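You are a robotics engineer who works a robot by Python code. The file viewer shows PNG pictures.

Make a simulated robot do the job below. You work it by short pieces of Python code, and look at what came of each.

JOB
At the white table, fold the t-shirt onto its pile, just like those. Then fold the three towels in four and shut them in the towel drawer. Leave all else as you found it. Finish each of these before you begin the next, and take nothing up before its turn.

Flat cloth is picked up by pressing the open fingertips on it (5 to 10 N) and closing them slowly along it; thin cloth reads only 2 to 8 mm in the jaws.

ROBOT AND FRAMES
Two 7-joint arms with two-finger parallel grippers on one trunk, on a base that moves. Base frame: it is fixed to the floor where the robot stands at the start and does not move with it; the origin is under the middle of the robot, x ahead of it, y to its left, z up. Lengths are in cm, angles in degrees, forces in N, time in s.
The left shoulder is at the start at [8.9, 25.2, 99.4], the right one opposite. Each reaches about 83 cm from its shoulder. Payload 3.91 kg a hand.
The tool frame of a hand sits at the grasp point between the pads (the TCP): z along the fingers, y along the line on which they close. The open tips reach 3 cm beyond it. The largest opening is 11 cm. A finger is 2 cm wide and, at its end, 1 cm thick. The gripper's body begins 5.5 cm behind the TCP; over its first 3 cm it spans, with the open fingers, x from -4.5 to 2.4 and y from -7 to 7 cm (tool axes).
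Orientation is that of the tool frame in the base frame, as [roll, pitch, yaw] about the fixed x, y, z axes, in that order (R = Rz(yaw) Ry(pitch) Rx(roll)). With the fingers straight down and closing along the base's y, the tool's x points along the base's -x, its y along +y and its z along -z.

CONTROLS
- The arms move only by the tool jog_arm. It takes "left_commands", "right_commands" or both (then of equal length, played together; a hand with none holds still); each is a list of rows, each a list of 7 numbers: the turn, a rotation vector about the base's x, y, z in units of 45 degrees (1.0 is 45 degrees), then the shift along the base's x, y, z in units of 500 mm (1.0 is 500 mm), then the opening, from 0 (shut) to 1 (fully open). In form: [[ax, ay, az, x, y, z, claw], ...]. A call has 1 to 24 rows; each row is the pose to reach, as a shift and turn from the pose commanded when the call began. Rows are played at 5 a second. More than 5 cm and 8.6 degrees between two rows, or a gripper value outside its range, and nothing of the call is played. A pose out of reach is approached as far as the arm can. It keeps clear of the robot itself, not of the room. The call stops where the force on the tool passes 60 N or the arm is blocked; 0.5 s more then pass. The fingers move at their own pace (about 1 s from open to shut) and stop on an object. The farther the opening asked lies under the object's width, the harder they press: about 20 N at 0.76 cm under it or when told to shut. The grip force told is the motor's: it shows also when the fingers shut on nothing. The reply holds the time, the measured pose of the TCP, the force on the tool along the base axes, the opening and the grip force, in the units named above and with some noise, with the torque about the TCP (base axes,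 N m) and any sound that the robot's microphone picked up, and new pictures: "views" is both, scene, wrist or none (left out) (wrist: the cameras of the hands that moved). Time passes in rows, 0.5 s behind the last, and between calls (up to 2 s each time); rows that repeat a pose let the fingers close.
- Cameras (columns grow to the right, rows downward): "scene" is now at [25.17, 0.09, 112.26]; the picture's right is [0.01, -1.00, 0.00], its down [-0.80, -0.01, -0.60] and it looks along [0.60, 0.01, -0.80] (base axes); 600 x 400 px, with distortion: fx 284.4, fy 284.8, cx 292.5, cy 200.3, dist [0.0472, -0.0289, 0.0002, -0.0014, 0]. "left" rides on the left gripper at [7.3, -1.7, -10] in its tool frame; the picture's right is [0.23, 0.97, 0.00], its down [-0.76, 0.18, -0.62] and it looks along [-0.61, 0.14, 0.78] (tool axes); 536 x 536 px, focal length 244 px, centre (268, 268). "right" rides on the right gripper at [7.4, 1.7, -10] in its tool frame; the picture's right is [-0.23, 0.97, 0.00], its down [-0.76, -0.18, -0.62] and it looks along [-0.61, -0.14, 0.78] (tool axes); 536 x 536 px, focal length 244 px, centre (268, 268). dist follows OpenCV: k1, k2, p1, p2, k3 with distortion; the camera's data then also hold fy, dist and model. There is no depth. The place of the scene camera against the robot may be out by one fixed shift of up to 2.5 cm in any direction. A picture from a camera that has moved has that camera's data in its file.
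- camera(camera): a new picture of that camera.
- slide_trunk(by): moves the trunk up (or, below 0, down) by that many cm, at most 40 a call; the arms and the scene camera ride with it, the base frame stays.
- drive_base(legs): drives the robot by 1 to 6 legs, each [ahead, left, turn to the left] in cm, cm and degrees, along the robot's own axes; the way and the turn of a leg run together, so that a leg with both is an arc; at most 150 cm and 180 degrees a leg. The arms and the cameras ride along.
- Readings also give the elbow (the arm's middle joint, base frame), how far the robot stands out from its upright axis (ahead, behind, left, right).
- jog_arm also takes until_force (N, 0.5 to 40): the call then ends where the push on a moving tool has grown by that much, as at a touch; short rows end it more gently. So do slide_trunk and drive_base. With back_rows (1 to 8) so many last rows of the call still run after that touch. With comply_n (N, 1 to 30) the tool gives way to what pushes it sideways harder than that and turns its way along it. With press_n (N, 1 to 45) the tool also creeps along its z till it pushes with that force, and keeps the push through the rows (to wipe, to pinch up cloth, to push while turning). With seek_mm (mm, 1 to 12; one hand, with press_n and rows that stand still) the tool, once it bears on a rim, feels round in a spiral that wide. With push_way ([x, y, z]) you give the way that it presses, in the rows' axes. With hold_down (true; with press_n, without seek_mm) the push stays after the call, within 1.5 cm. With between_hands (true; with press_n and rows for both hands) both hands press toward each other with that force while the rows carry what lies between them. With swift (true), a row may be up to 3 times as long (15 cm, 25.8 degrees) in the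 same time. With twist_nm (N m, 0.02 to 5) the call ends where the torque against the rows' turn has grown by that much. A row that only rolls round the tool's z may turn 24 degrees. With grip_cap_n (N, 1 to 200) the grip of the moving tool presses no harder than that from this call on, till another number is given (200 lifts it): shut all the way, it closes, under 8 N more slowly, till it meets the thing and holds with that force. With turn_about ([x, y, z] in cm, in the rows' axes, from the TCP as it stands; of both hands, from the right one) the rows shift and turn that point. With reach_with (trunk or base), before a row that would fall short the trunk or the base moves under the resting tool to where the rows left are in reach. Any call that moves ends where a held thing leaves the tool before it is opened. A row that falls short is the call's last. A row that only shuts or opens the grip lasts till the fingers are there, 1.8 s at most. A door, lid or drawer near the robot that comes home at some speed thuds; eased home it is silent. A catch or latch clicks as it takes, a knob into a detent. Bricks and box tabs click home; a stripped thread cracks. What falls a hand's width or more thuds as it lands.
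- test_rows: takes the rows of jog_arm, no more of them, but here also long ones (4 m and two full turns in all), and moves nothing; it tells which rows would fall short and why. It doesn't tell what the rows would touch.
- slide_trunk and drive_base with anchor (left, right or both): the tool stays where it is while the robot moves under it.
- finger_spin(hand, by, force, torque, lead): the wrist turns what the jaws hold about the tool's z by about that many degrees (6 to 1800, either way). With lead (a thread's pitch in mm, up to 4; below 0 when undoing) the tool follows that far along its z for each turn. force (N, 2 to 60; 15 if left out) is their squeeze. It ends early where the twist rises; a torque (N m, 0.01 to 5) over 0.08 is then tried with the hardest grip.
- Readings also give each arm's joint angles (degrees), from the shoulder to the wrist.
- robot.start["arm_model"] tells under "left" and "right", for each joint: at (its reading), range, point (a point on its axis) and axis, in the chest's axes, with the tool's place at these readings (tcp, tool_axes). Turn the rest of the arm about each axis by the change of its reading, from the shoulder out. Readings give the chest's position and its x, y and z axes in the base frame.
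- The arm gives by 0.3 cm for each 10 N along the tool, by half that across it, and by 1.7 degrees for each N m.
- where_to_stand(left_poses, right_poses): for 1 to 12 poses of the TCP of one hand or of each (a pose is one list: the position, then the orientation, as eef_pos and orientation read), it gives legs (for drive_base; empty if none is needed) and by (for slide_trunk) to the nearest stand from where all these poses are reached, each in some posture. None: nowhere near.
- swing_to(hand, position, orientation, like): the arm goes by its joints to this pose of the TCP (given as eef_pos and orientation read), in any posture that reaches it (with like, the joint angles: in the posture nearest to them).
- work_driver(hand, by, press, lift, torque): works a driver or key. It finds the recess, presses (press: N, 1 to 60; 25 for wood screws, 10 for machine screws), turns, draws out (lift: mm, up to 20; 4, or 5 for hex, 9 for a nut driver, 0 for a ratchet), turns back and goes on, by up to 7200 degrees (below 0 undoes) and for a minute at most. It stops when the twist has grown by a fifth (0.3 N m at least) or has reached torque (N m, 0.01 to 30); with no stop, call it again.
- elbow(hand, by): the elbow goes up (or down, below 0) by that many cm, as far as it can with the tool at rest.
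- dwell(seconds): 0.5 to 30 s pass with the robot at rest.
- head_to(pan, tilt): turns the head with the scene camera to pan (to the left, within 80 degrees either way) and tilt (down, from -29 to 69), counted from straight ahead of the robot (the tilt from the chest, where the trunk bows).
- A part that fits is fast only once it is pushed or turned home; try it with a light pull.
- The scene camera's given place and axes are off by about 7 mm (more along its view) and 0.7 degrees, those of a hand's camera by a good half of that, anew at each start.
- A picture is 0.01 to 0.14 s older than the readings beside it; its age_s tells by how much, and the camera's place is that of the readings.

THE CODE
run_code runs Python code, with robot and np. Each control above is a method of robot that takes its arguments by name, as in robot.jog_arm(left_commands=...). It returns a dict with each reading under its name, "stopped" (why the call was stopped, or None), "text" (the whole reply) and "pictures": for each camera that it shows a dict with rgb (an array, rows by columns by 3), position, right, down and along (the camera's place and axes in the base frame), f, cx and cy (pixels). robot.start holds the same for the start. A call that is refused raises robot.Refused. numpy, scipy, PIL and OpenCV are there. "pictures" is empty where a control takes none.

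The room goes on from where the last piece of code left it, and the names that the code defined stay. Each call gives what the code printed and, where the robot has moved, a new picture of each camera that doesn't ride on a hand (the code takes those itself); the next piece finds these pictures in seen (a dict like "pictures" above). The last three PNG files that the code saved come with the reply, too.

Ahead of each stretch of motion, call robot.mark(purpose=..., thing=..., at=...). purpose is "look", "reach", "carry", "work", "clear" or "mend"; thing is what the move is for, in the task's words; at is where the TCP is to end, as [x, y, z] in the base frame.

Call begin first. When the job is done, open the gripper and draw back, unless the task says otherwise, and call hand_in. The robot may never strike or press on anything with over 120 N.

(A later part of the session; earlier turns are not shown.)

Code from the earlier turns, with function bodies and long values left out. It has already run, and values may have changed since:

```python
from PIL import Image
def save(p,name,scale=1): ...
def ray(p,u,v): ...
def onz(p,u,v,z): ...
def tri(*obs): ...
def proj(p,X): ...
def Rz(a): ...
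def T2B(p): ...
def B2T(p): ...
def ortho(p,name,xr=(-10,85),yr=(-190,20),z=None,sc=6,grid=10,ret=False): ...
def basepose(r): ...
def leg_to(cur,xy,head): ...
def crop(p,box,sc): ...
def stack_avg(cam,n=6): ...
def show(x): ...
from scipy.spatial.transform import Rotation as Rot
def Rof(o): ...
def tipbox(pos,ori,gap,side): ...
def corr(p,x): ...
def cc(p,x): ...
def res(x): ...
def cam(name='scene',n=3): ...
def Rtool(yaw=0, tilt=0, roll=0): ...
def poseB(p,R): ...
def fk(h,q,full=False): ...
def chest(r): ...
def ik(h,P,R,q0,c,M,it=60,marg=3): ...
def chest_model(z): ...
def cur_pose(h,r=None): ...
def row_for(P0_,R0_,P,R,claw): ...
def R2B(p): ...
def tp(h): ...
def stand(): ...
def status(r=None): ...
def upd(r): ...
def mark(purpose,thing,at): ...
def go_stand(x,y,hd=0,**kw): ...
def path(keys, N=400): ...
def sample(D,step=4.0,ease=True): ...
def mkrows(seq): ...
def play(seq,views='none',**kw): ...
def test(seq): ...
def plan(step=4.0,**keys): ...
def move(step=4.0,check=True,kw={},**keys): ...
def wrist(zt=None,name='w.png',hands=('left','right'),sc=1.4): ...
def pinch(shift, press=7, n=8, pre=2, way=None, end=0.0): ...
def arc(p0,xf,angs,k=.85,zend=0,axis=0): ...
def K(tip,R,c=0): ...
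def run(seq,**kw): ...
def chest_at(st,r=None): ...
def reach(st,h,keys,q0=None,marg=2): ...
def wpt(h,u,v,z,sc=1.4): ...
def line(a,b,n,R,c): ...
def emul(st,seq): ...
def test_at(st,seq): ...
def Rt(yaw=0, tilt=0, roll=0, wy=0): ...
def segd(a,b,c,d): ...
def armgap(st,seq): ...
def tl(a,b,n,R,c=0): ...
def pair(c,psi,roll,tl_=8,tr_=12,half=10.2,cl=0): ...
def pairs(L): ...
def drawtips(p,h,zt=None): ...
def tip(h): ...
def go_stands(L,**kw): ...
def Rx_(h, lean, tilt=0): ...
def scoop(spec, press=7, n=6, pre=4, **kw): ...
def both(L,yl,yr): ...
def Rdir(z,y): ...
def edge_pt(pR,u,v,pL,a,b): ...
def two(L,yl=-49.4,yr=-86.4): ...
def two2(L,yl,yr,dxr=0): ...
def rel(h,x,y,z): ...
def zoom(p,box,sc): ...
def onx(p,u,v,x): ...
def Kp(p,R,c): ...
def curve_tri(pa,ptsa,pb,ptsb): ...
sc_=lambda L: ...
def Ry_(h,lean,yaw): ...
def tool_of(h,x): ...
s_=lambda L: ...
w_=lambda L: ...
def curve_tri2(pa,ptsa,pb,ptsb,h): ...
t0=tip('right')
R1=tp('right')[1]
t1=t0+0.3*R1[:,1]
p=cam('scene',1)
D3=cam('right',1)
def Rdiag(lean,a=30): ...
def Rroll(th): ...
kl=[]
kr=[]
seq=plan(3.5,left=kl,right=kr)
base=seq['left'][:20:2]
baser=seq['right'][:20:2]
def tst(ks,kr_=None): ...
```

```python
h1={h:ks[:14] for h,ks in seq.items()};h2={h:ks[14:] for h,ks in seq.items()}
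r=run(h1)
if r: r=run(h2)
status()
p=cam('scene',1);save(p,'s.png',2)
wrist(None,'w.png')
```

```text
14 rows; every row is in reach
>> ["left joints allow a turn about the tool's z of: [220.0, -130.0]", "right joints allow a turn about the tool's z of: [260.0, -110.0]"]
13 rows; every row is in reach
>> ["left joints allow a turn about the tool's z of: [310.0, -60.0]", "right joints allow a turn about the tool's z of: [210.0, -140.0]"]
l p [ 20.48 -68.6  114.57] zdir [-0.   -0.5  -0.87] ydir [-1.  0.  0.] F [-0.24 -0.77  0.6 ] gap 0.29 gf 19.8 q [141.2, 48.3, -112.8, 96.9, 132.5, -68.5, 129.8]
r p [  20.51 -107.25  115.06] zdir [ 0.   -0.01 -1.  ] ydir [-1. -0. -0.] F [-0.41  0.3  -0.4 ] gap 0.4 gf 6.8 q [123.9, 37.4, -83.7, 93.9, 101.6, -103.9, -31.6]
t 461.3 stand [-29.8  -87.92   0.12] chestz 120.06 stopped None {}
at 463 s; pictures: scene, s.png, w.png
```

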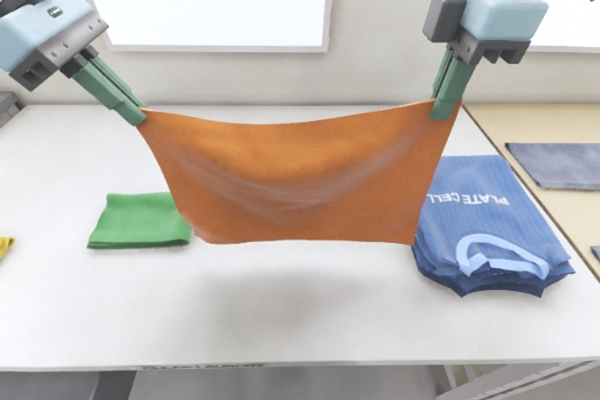

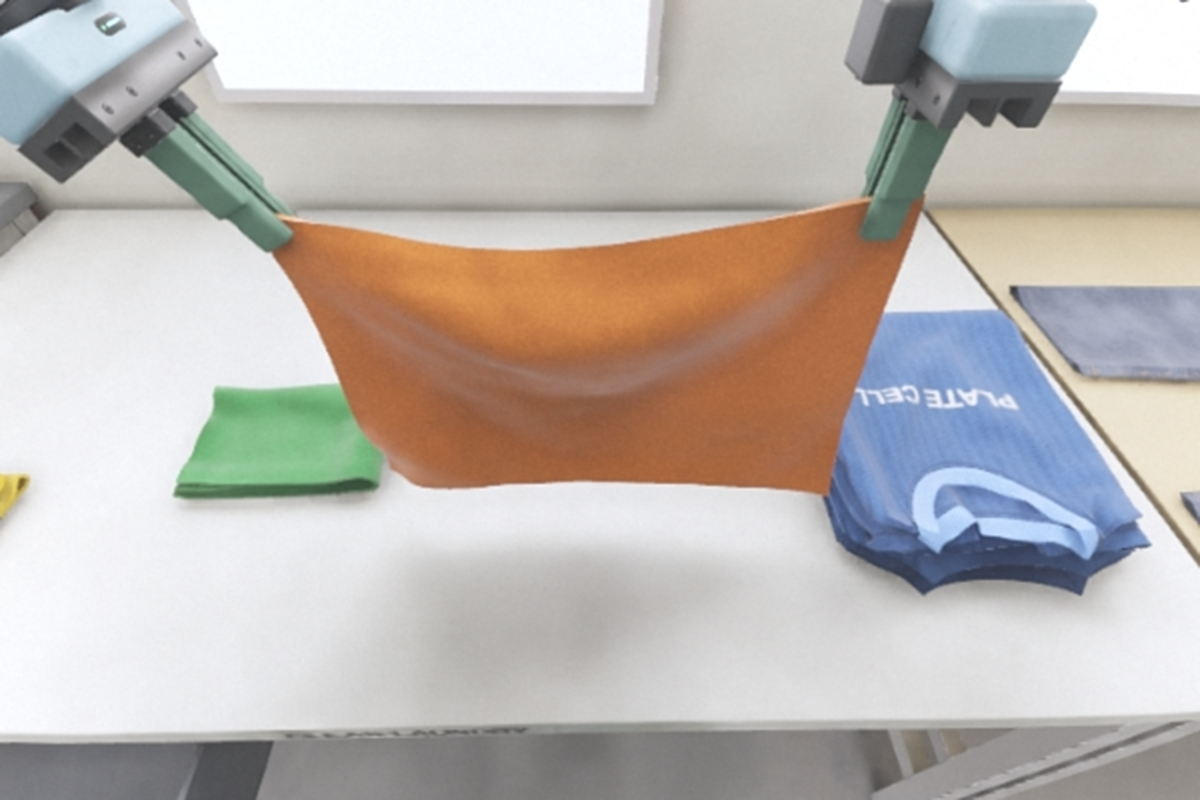

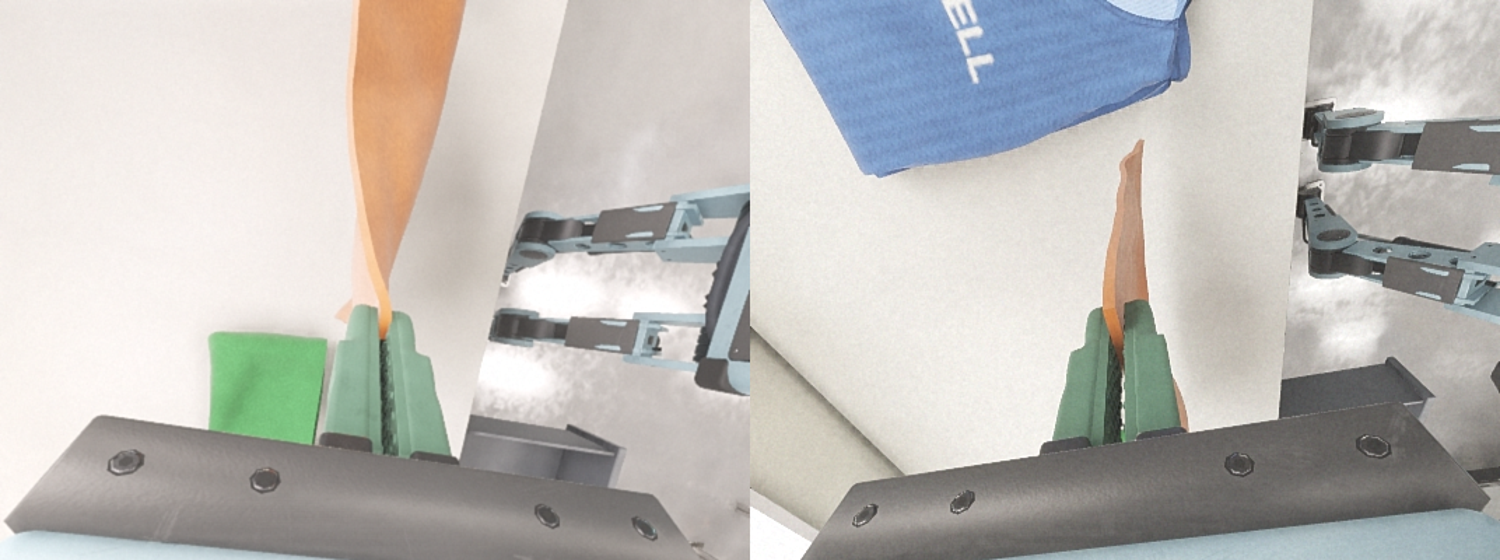

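```python
YL,YR=-70.7,-108.5
def tw(L,dxr=0,a=30,dzr=-0.3): return dict(left=[K([x,YL,z],Rdiag(ln,a),c) for x,z,ln,c in L],right=[K([x+dxr,YR,z+dzr],Rx_('right',ln),c) for x,z,ln,c in L])
LAY=[(7,109,0,0),(8,106,0,0),(12.5,103.3,0,0),(20,96.5,3,0),(26,90.5,8,0),(30,86.5,12,0)]
FOLD=[(26,87.3,22,0),(20,87,35,0),(15,84.5,46,0),(11.5,82.2,52,0),(6,82.8,48,0.2)]
for st in [(-41,-89,0),(-43,-89,0)]:
    test_at(st,tw(LAY+FOLD))
```

```text
(-41, -89, 0) every row is in reach
(-43, -89, 0) left hand would fall short: row 6 (row 6: the arm is stretched; short by 2.2 cm and 1.0 degrees; another posture of the arm reaches the last pose; with reach_with the robot looks for a place from which the rows are in reach)
right hand would fall short: row 6 (row 6: the arm is stretched; short by 1.0 cm and 1.0 degrees; another
at 463 s; pictures: scene
```

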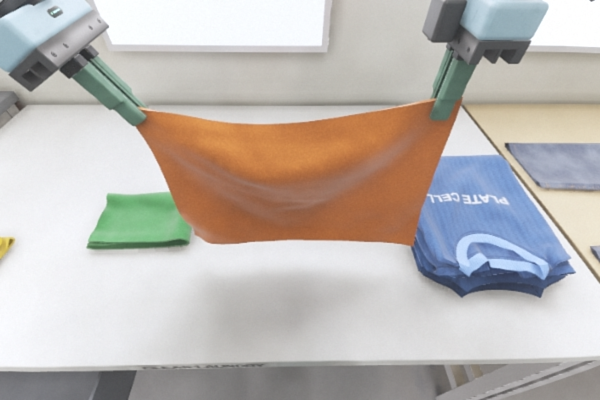

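```python
mark('work','orange towel: lay it flat',[29.5,-69,89])
go_stand(-40,-89,0);print(stand())
r=move(step=2.2,**tw(LAY))
status()
p=cam('scene',2);ortho(p,'o.png',(0,50),(-120,-60),80.6,14,5)
wrist(None,'w.png')
```

```text
[-39.59 -89.19  -0.28]
18 rows; every row is in reach
>> ["left joints allow a turn about the tool's z of: [260.0, -90.0]", "right joints allow a turn about the tool's z of: [230.0, -110.0]"]
l p [ 29.39 -69.25  89.1 ] zdir [ 0.18 -0.5  -0.85] ydir [-0.98  0.   -0.2 ] F [-0.34 -0.51  0.6 ] gap 0.29 gf 19.9 q [101.9, 20.5, -104.8, 36.0, 130.8, -57.7, 88.6]
r p [  29.31 -108.49   89.18] zdir [ 0.21  0.   -0.98] ydir [-0.98 -0.   -0.21] F [-0.51  0.34  0.1 ] gap 0.4 gf 7.4 q [100.2, 14.8, -91.1, 42.1, 80.2, -69.6, -61.0]
t 469.4 stand [-39.61 -89.19  -0.28] chestz 119.97 stopped None {}
at 470 s; pictures: scene, o.png, w.png
```

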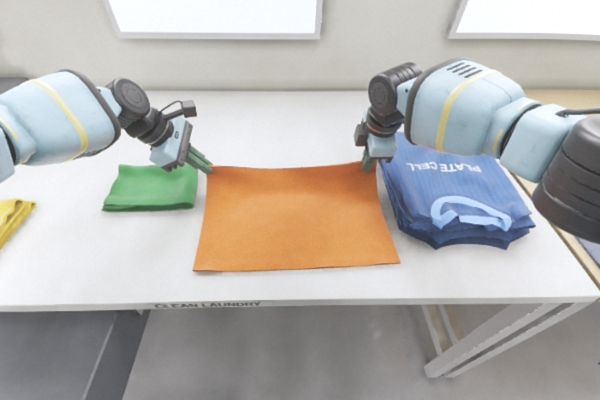

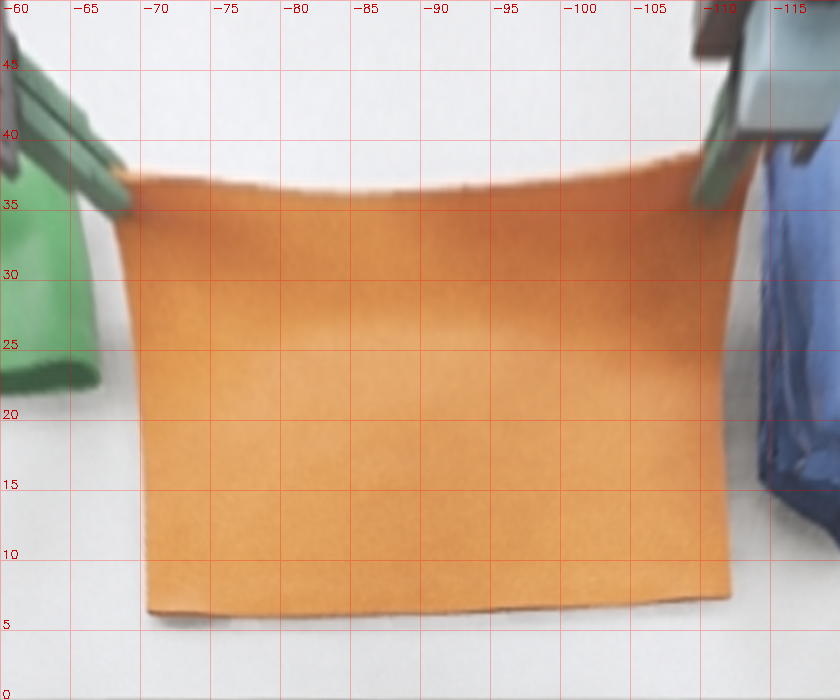

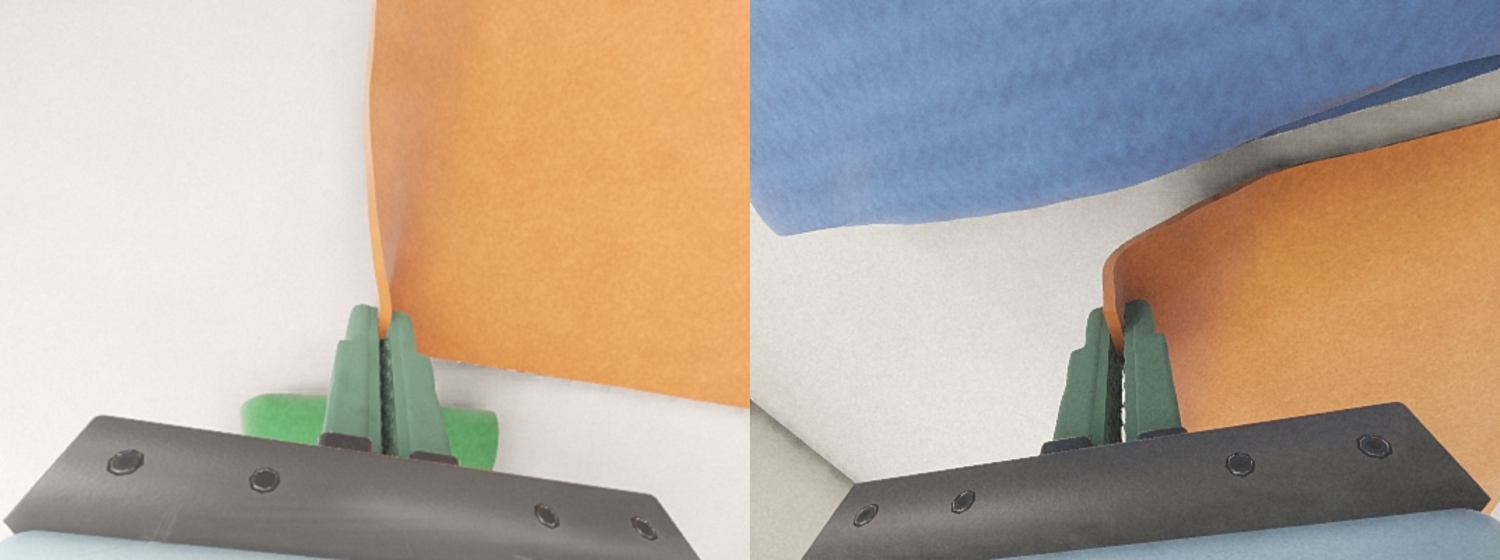

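```python
mark('work','orange towel: first fold',[7,-70,84.5])
def tw2(L,a=30): return dict(left=[K([x,YL+dy*.6,z],Rdiag(ln,a),c) for x,z,ln,dxr,dy,c in L],right=[K([x+dxr,YR+dy,z-0.3],Rx_('right',ln),c) for x,z,ln,dxr,dy,c in L])
r=move(step=2,**tw2([(25,87.8,22,0.3,-0.3,0),(19,87.5,35,0.9,-0.7,0),(13.5,85.5,44,1.5,-1.1,0),(9.8,82.8,49,1.8,-1.3,0)]))
status()
p=cam('scene',2);ortho(p,'o.png',(-5,35),(-120,-60),80.8,15,5)
wrist(None,'w.png')
```

```text
13 rows; every row is in reach
>> ["left joints allow a turn about the tool's z of: [360.0, -100.0]", "right joints allow a turn about the tool's z of: [260.0, -210.0]"]
l p [  7.82 -69.97  84.57] zdir [ 0.66 -0.5  -0.57] ydir [-0.65 -0.   -0.76] F [-1.39 -1.13  1.2 ] gap 0.29 gf 19.8 q [63.5, 59.5, -79.8, 116.3, 10.6, -27.2, 167.7]
r p [   9.35 -109.83   84.48] zdir [ 0.76  0.   -0.65] ydir [-0.65  0.   -0.76] F [0.  0.  1.4] gap 0.4 gf 6.5 q [85.1, 48.5, -103.8, 118.6, 5.5, -68.3, 7.3]
t 472.8 stand [-39.61 -89.19  -0.28] chestz 120.11 stopped None {}
at 473 s; pictures: scene, o.png, w.png
```

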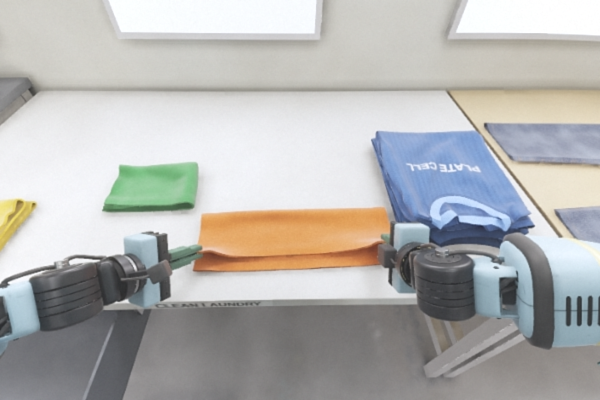

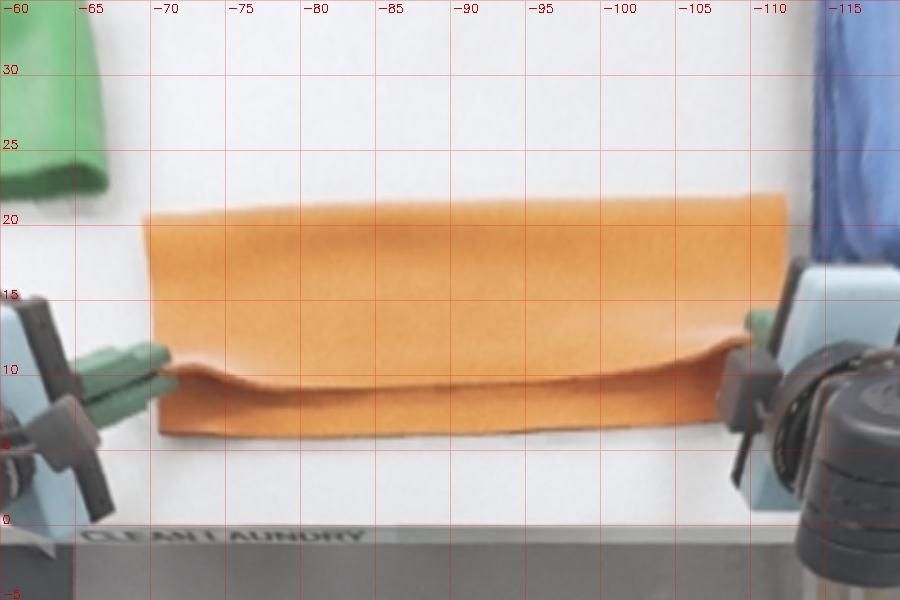

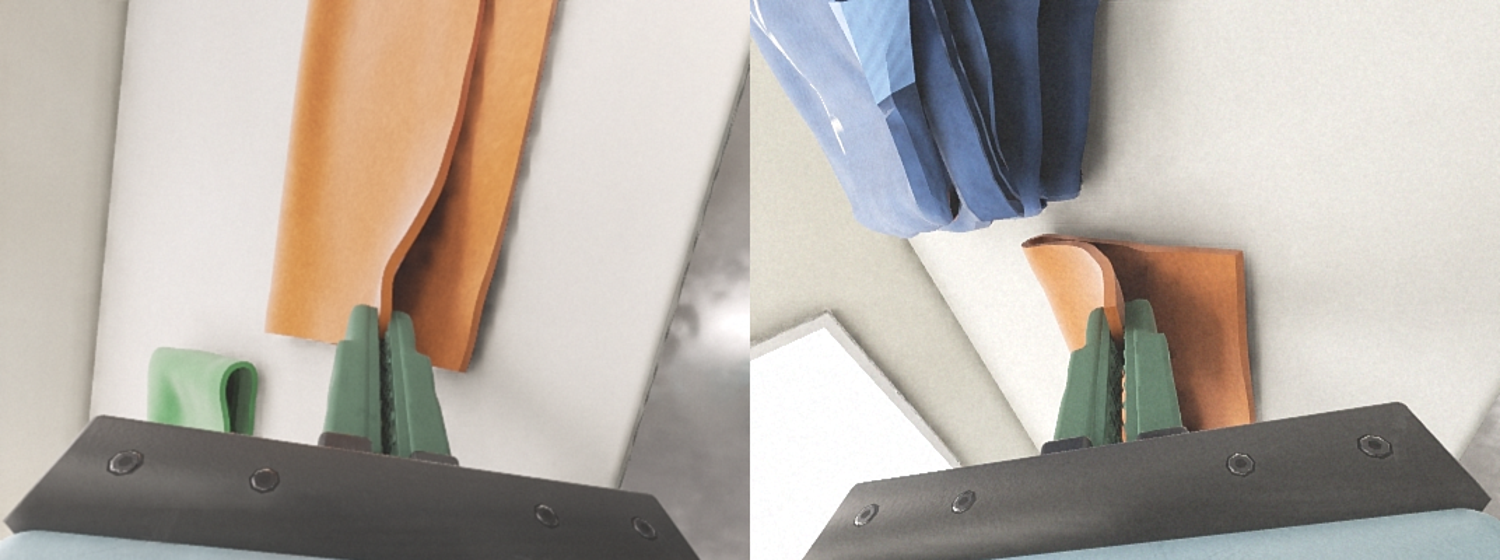

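```python
r=move(step=1.2,**tw2([(7.7,82.2,47,1.8,-1.3,0)]))
if r:
    mark('clear','orange towel',[1,-70,84.5])
    r=run(tw2([(7.7,82.35,46,1.8,-1.3,0.1),(7.7,82.6,45,1.8,-1.3,0.2),(7.7,82.6,45,1.8,-1.3,0.2)]))
    if r:
        s_=stand(); go_stand(s_[0]-5,s_[1],s_[2])
status()
p=cam('scene',2);ortho(p,'o.png',(-5,35),(-120,-60),80.8,15,5)
wrist(None,'w.png')
```

```text
2 rows; every row is in reach
>> ["left joints allow a turn about the tool's z of: [360.0, -100.0]", "right joints allow a turn about the tool's z of: [260.0, -210.0]"]
3 rows; every row is in reach
>> ["left joints allow a turn about the tool's z of: [360.0, -100.0]", "right joints allow a turn about the tool's z of: [260.0, -210.0]"]
l p [  0.81 -69.96  84.43] zdir [ 0.61 -0.5  -0.61] ydir [-0.71 -0.   -0.71] F [-1.74 -1.19  1.4 ] gap 2.2 gf 0.1 q [60.1, 60.8, -75.8, 119.4, 19.0, -30.0, 161.2]
r p [   2.32 -109.74   84.44] zdir [ 0.71 -0.   -0.71] ydir [-0.71 -0.   -0.71] F [-0.53 -0.2   1.3 ] gap 2.2 gf 0.0 q [86.5, 49.2, -104.7, 121.7, 10.2, -70.2, 5.9]
t 476.1 stand [-44.58 -88.58  -0.48] chestz 120.02 stopped None {}
at 476 s; pictures: scene, o.png, w.png
```

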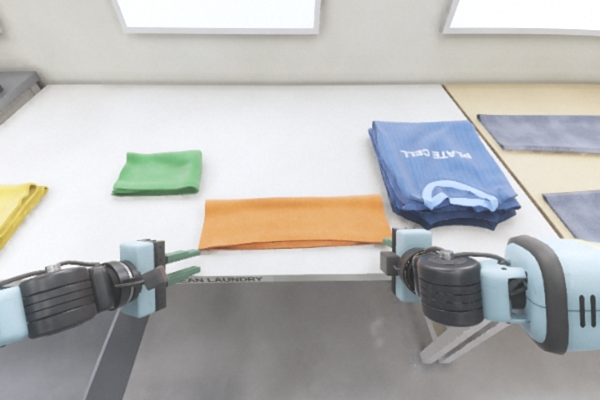

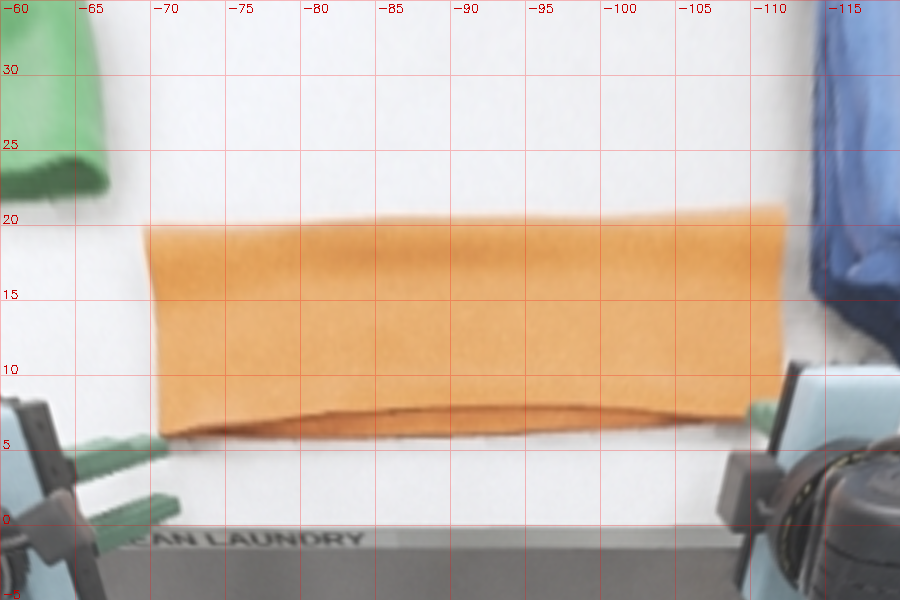

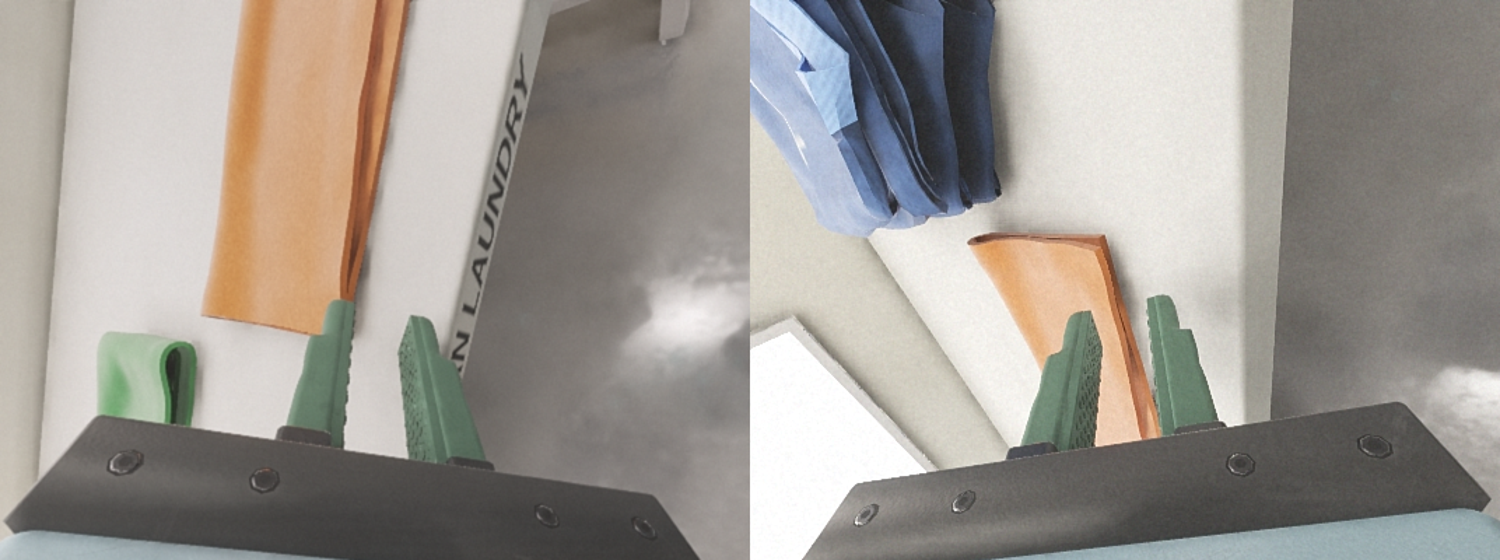

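```python
mark('reach','orange towel: right end',[13,-110.8,91])
ks=dict(left=[K([3.5,-72,88],Rz(np.radians(-15))@Rdiag(30,22),0.3),K([8,-83,91],Rt(35,8,-5),0.38),K([9.4,-94.0,88],Rt(0,0,6),0.38)],
        right=[K([4.5,-110,89],Rx_('right',35),0.2),K([3,-114,96],Rx_('right',20),0.2),K([0,-118,99],Rx_('right',10),0.2)])
r=move(step=4,**ks)
if r: go_stand(-41,-105,-0.4)
status()
p=cam('scene',2);ortho(p,'o.png',(-5,35),(-120,-60),80.8,15,5)
wrist(80.6,'w.png',hands=('left',),sc=2)
```

```text
15 rows; every row is in reach
>> ["left joints allow a turn about the tool's z of: [230.0, -110.0]", "right joints allow a turn about the tool's z of: [200.0, -140.0]"]
l p [  13.08 -111.07   90.9 ] zdir [ 0.    0.11 -0.99] ydir [0.   0.99 0.11] F [-0.11 -0.72  0.1 ] gap 4.18 gf 0.1 q [101.7, -7.6, -94.1, 52.7, 81.9, -87.8, 61.5]
r p [   3.14 -134.76  101.89] zdir [ 0.18  0.   -0.98] ydir [-0.98  0.   -0.18] F [-0.36 -0.06  0.2 ] gap 2.2 gf 0.1 q [113.7, 63.2, -91.4, 121.3, 83.6, -84.9, -31.9]
t 481.9 stand [ -41.06 -105.83   -0.38] chestz 120.05 stopped None {}
at 482 s; pictures: scene, o.png, w.png
```

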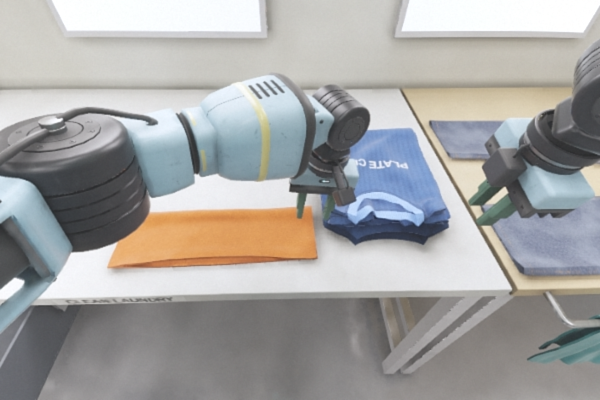

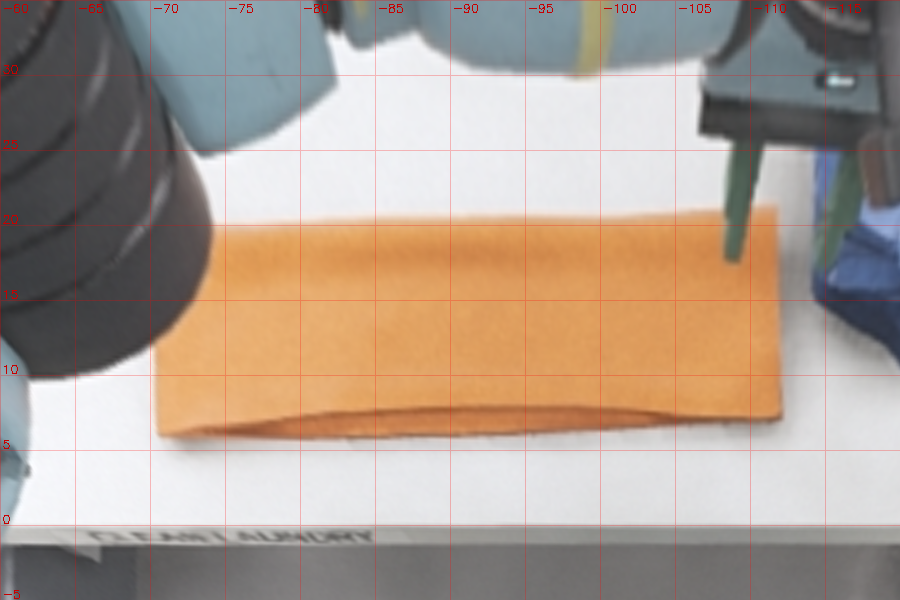

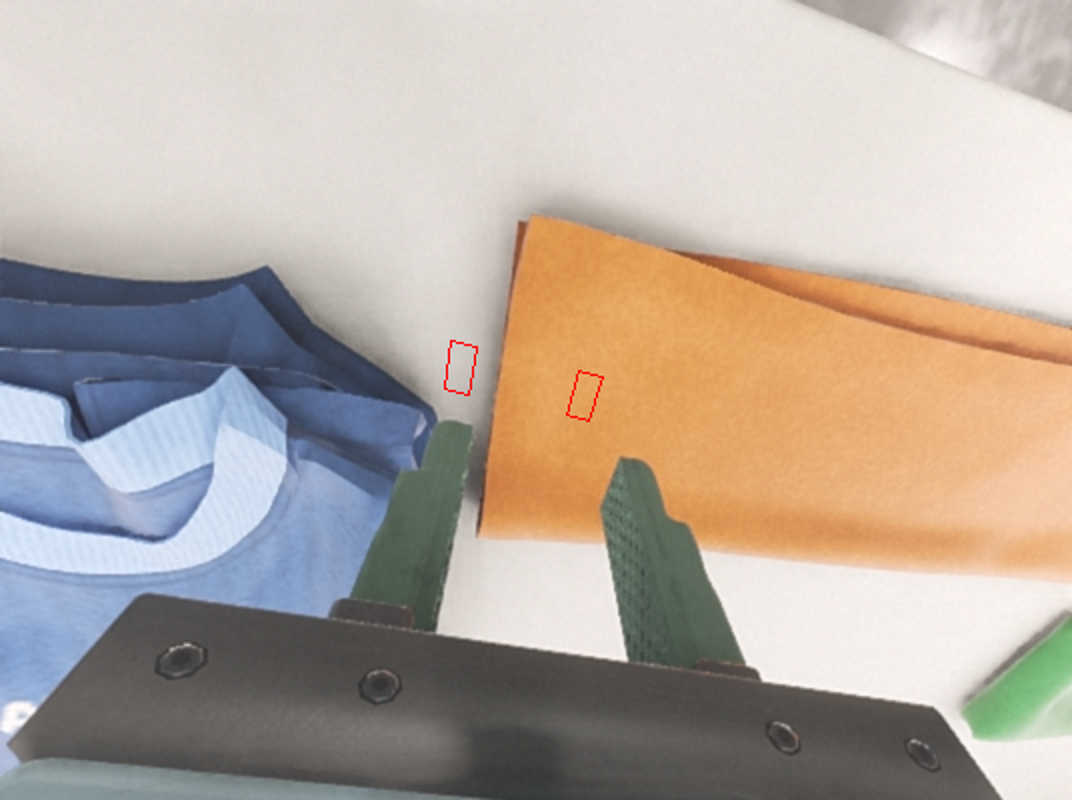

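```python
print(np.round(wpt('left',499,372,80.5,2),2))
R=Rt(0,0,6)
r=move(step=2.5,left=[K([13.2,-110.15,81.2],R,0.38)])
mark('work','orange towel: pinch right end',[13.2,-108.6,83.7])
r=scoop({'left':([0,1.5,0],Rt(0,0,0))},press=7)
status()
wrist(None,'w.png',hands=('left',),sc=2)
```

```text
[  12.97 -111.78   80.5 ]
4 rows; every row is in reach
>> ["left joints allow a turn about the tool's z of: [230.0, -110.0]"]
>> ["left joints allow a turn about the tool's z of: [230.0, -110.0]"]
l p [  13.23 -108.71   83.75] zdir [ 0.   -0.01 -1.  ] ydir [-0.    1.   -0.01] F [ 0.92 -2.83  7.3 ] gap 0.86 gf 20.6 q [93.7, -1.4, -93.4, 55.9, 77.7, -77.9, 59.8]
r p [   3.12 -134.72  101.91] zdir [ 0.18  0.   -0.98] ydir [-0.98  0.   -0.18] F [-0.45 -0.02  0.3 ] gap 2.2 gf 0.0 q [113.6, 63.2, -91.4, 121.3, 83.6, -84.9, -31.9]
t 485.4 stand [ -41.05 -105.85   -0.38] chestz 120.06 stopped None {}
at 485 s; pictures: scene, w.png
```

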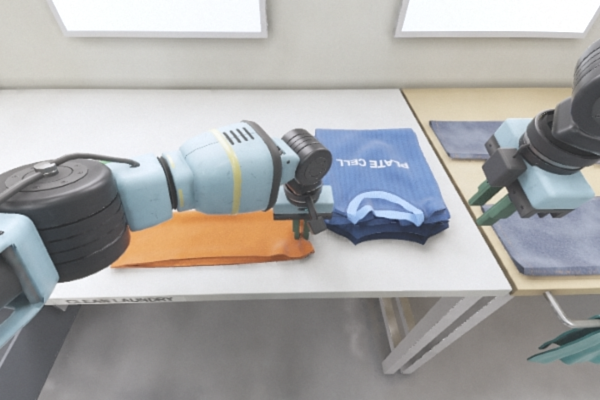

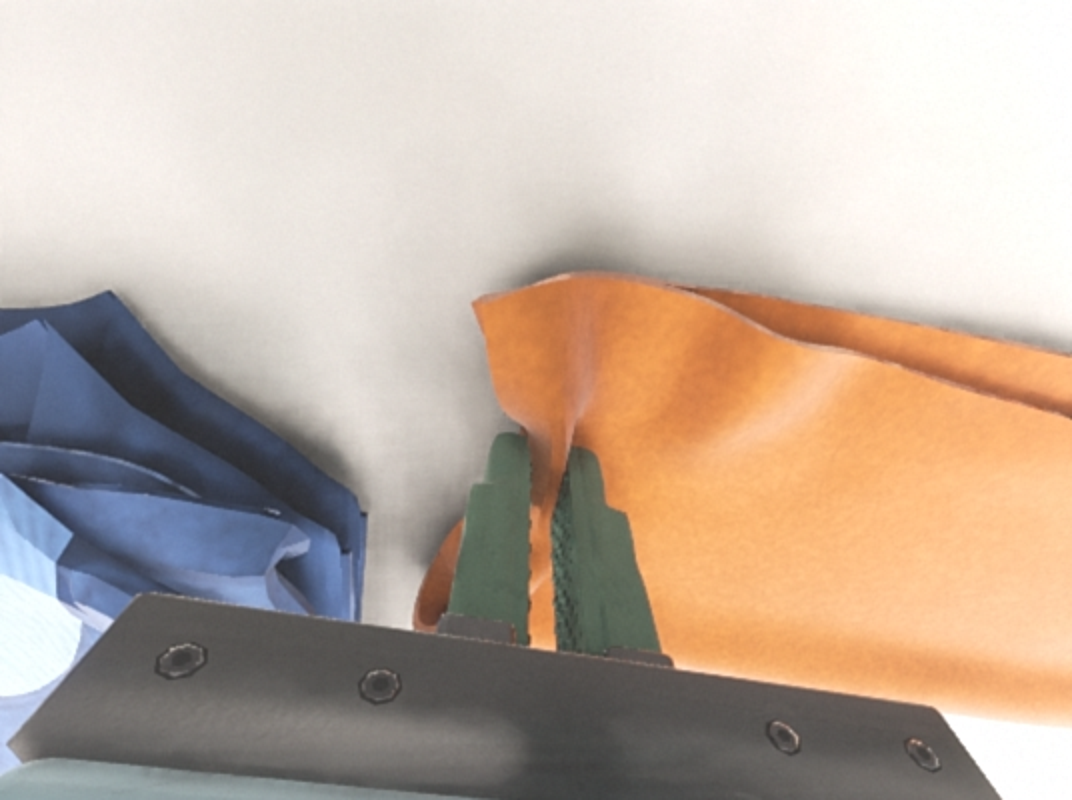

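```python
mark('work','orange towel: second fold',[12,-72,84.7])
r=move(step=2.2,left=[K([13.2,-106.7,85.5],Rt(0,0,-8),0),K([13,-102,89],Rt(0.5,0,-19),0)])
status()
p=cam('scene',1)
Image.fromarray(zoom(p,(150,150,400,300),5)).save('c.png')
wrist(None,'w.png',hands=('left',),sc=2)
```

```text
7 rows; every row is in reach
>> ["left joints allow a turn about the tool's z of: [230.0, -110.0]"]
l p [  13.02 -100.94   91.51] zdir [-0.   -0.32 -0.95] ydir [-0.    0.95 -0.32] F [-0.11 -0.5   0.3 ] gap 0.79 gf 18.2 q [94.7, 23.0, -83.0, 81.9, 85.6, -72.9, 57.2]
r p [   3.15 -134.75  101.92] zdir [ 0.18  0.   -0.98] ydir [-0.98  0.   -0.18] F [-0.5   0.11  0.3 ] gap 2.2 gf 0.0 q [113.8, 63.2, -91.4, 121.3, 83.6, -85.0, -31.9]
t 487.4 stand [ -41.05 -105.86   -0.38] chestz 120.01 stopped None {}
at 487 s; pictures: scene, c.png, w.png
```

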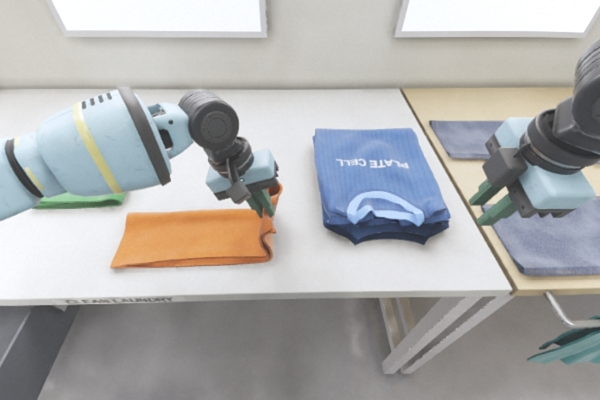

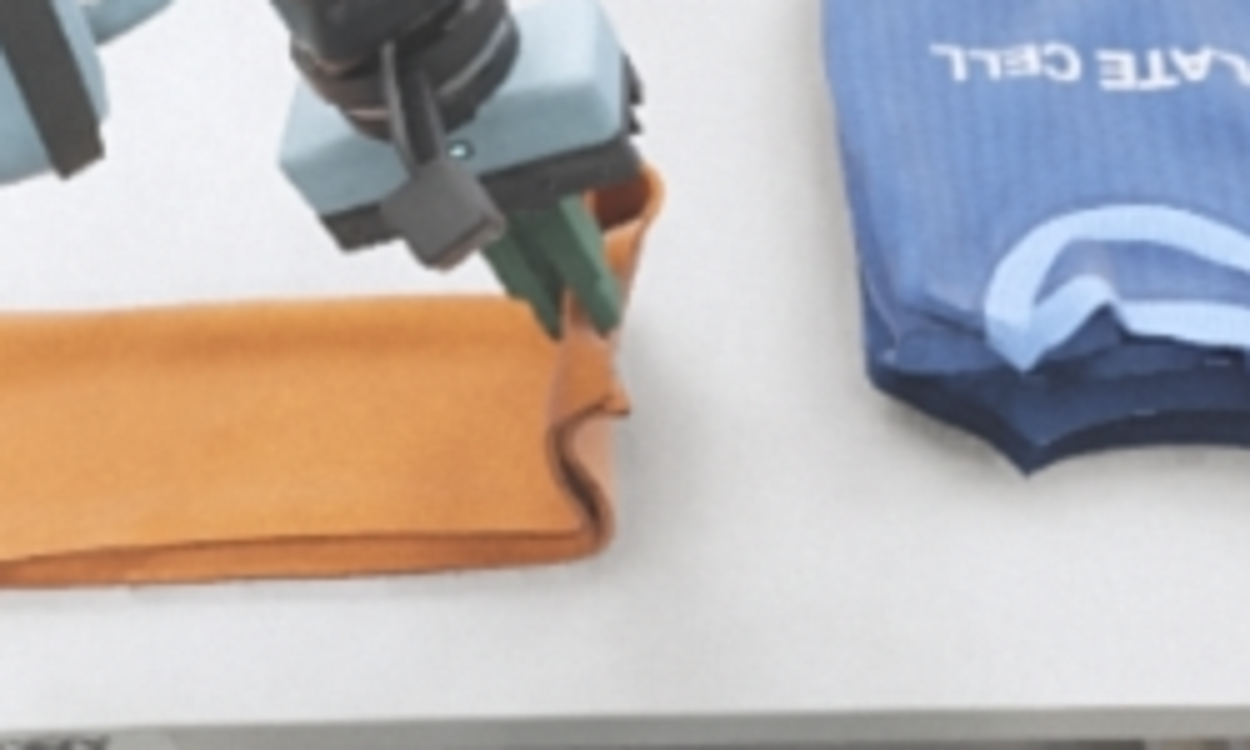

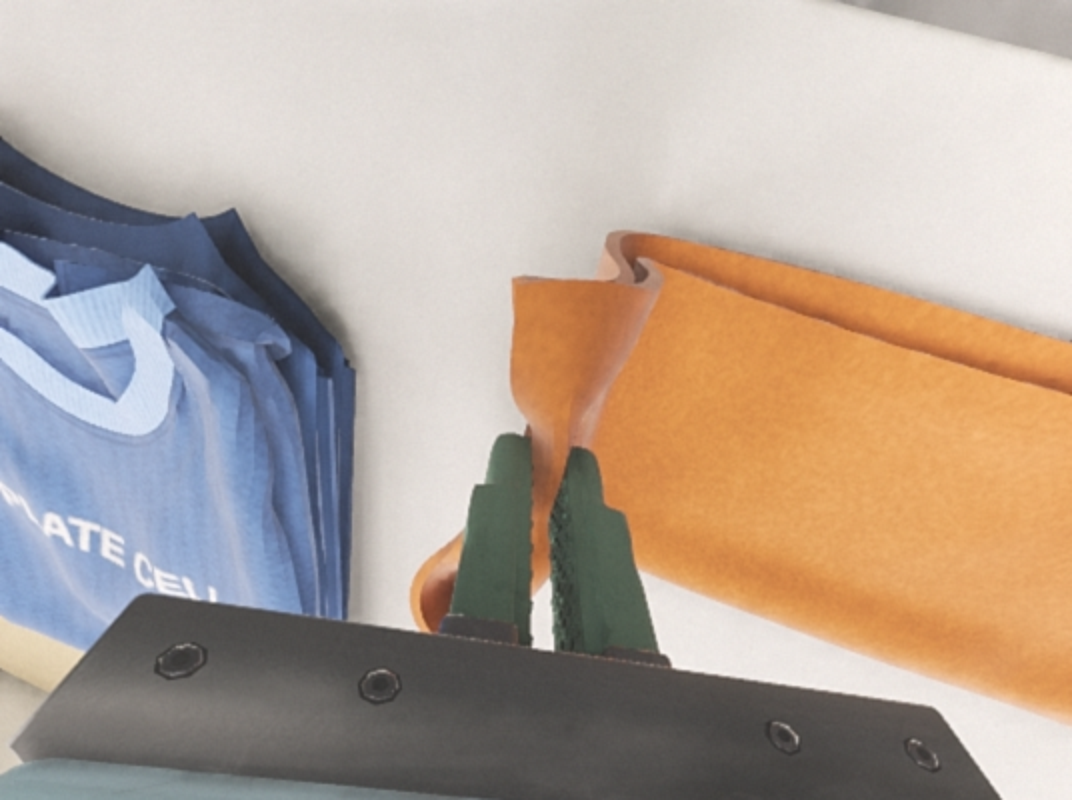

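```python
r=move(step=2.2,left=[K([12.7,-93.5,90.8],Rt(1,0,-33),0),K([12.4,-84.3,89.3],Rt(2,0,-46),0),K([12.1,-77.3,85.8],Rt(3,0,-55),0),K([12.0,-74.6,83.4],Rt(3,0,-60),0)])
status()
p=cam('scene',2);ortho(p,'o.png',(-5,35),(-110,-55),81,15,5)
wrist(None,'w.png',hands=('left',),sc=2)
```

```text
16 rows; every row is in reach
>> ["left joints allow a turn about the tool's z of: [160.0, -190.0]"]
l p [ 11.79 -72.04  84.82] zdir [ 0.05 -0.87 -0.5 ] ydir [-0.02  0.49 -0.87] F [-0.83 -0.39  1.5 ] gap 0.72 gf 17.4 q [66.1, 50.3, -57.5, 58.5, 131.7, -75.6, -11.9]
r p [   3.14 -134.74  101.91] zdir [ 0.18  0.   -0.98] ydir [-0.98  0.   -0.18] F [-0.41  0.07  0.1 ] gap 2.2 gf 0.0 q [113.6, 63.2, -91.4, 121.3, 83.6, -84.9, -31.9]
t 490.9 stand [ -41.06 -105.86   -0.38] chestz 120.06 stopped None {}
at 491 s; pictures: scene, o.png, w.png
```

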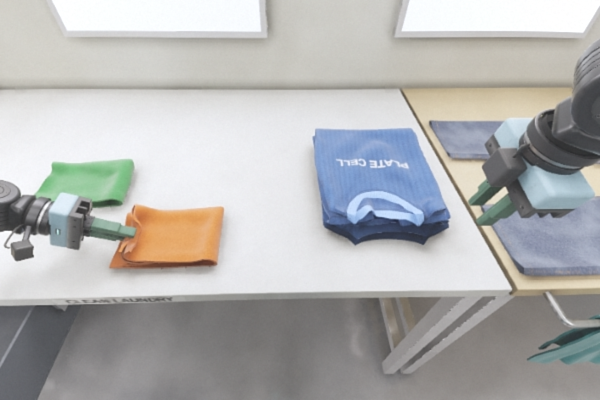

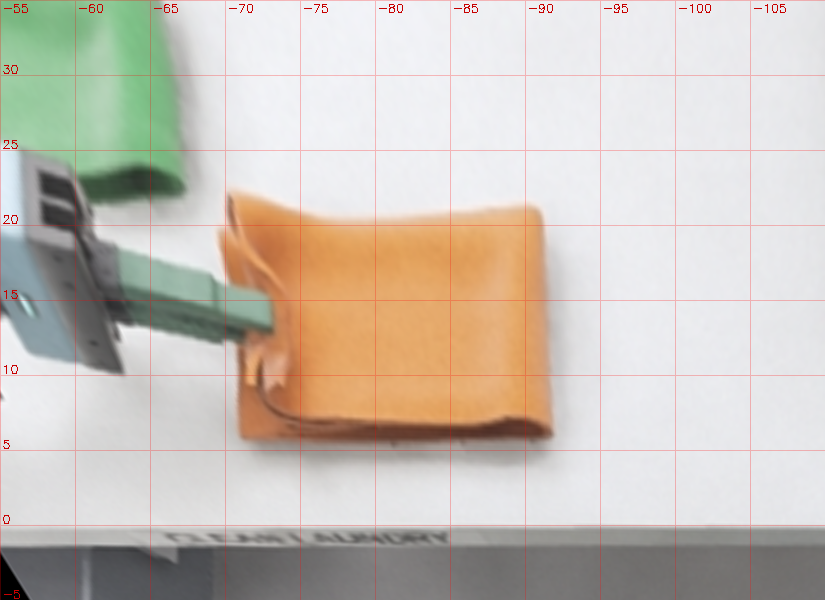

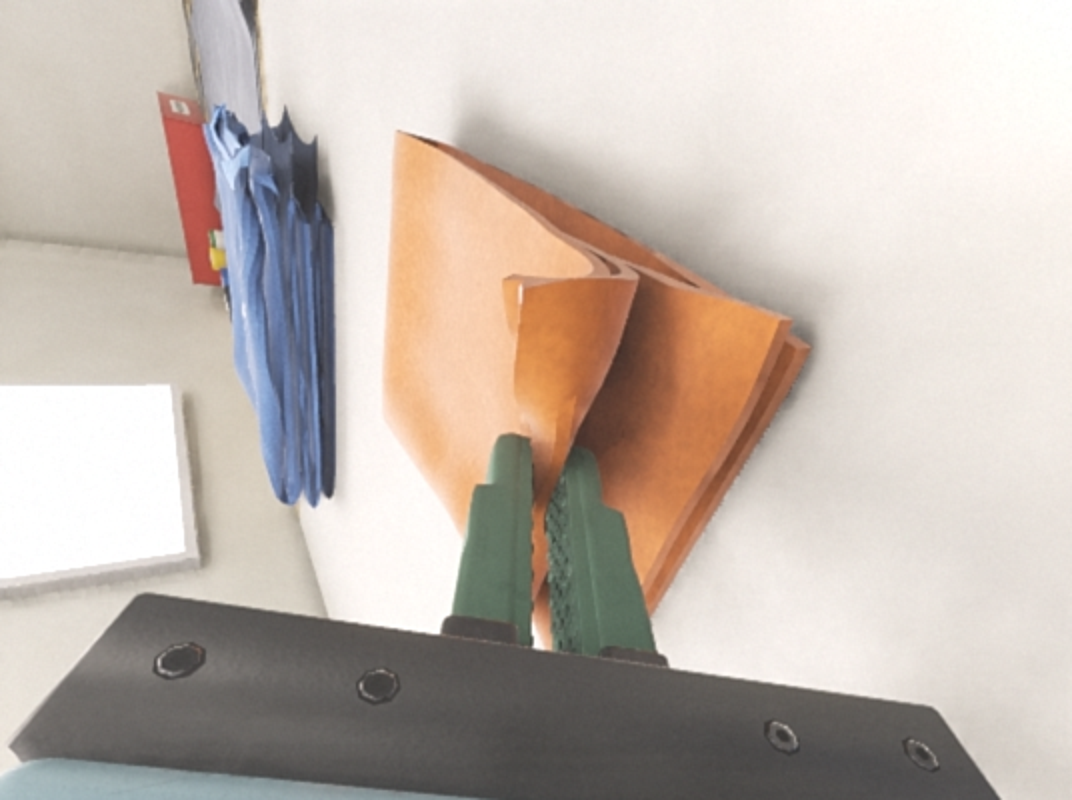

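```python
mark('clear','orange towel',[11.5,-63,90])
R=Rt(3,0,-60)
seq={'left':[K([12,-74.5,83.5],R,0.16),K([12,-74.5,83.6],R,0.27),K([12,-74.5,83.6],R,0.27)]+tl([12,-74.5,83.6],[11.7,-68,83.7],4,R,0.27)+[K([11.7,-66.5,85],Rt(2,0,-55),0.27),K([11.7,-66,88],Rt(1,0,-48),0.27)]}
r=run(seq)
status()
p=cam('scene',2);ortho(p,'o.png',(-5,40),(-100,-40),81,15,5)
wrist(None,'w.png',hands=('left',),sc=2)
```

```text
9 rows; every row is in reach
>> ["left joints allow a turn about the tool's z of: [160.0, -190.0]"]
l p [ 11.67 -63.72  90.  ] zdir [ 0.02 -0.74 -0.67] ydir [-0.02  0.67 -0.74] F [-0.52 -0.42  1.2 ] gap 2.92 gf 0.0 q [76.0, 57.4, -61.5, 57.9, 123.9, -83.7, -8.5]
r p [   3.18 -134.69  101.91] zdir [ 0.18  0.   -0.98] ydir [-0.98  0.   -0.18] F [-0.27  0.12  0.3 ] gap 2.2 gf 0.0 q [113.6, 63.2, -91.4, 121.3, 83.6, -84.9, -31.9]
t 493.5 stand [ -41.05 -105.85   -0.38] chestz 120.04 stopped None {}
at 494 s; pictures: scene, o.png, w.png
```

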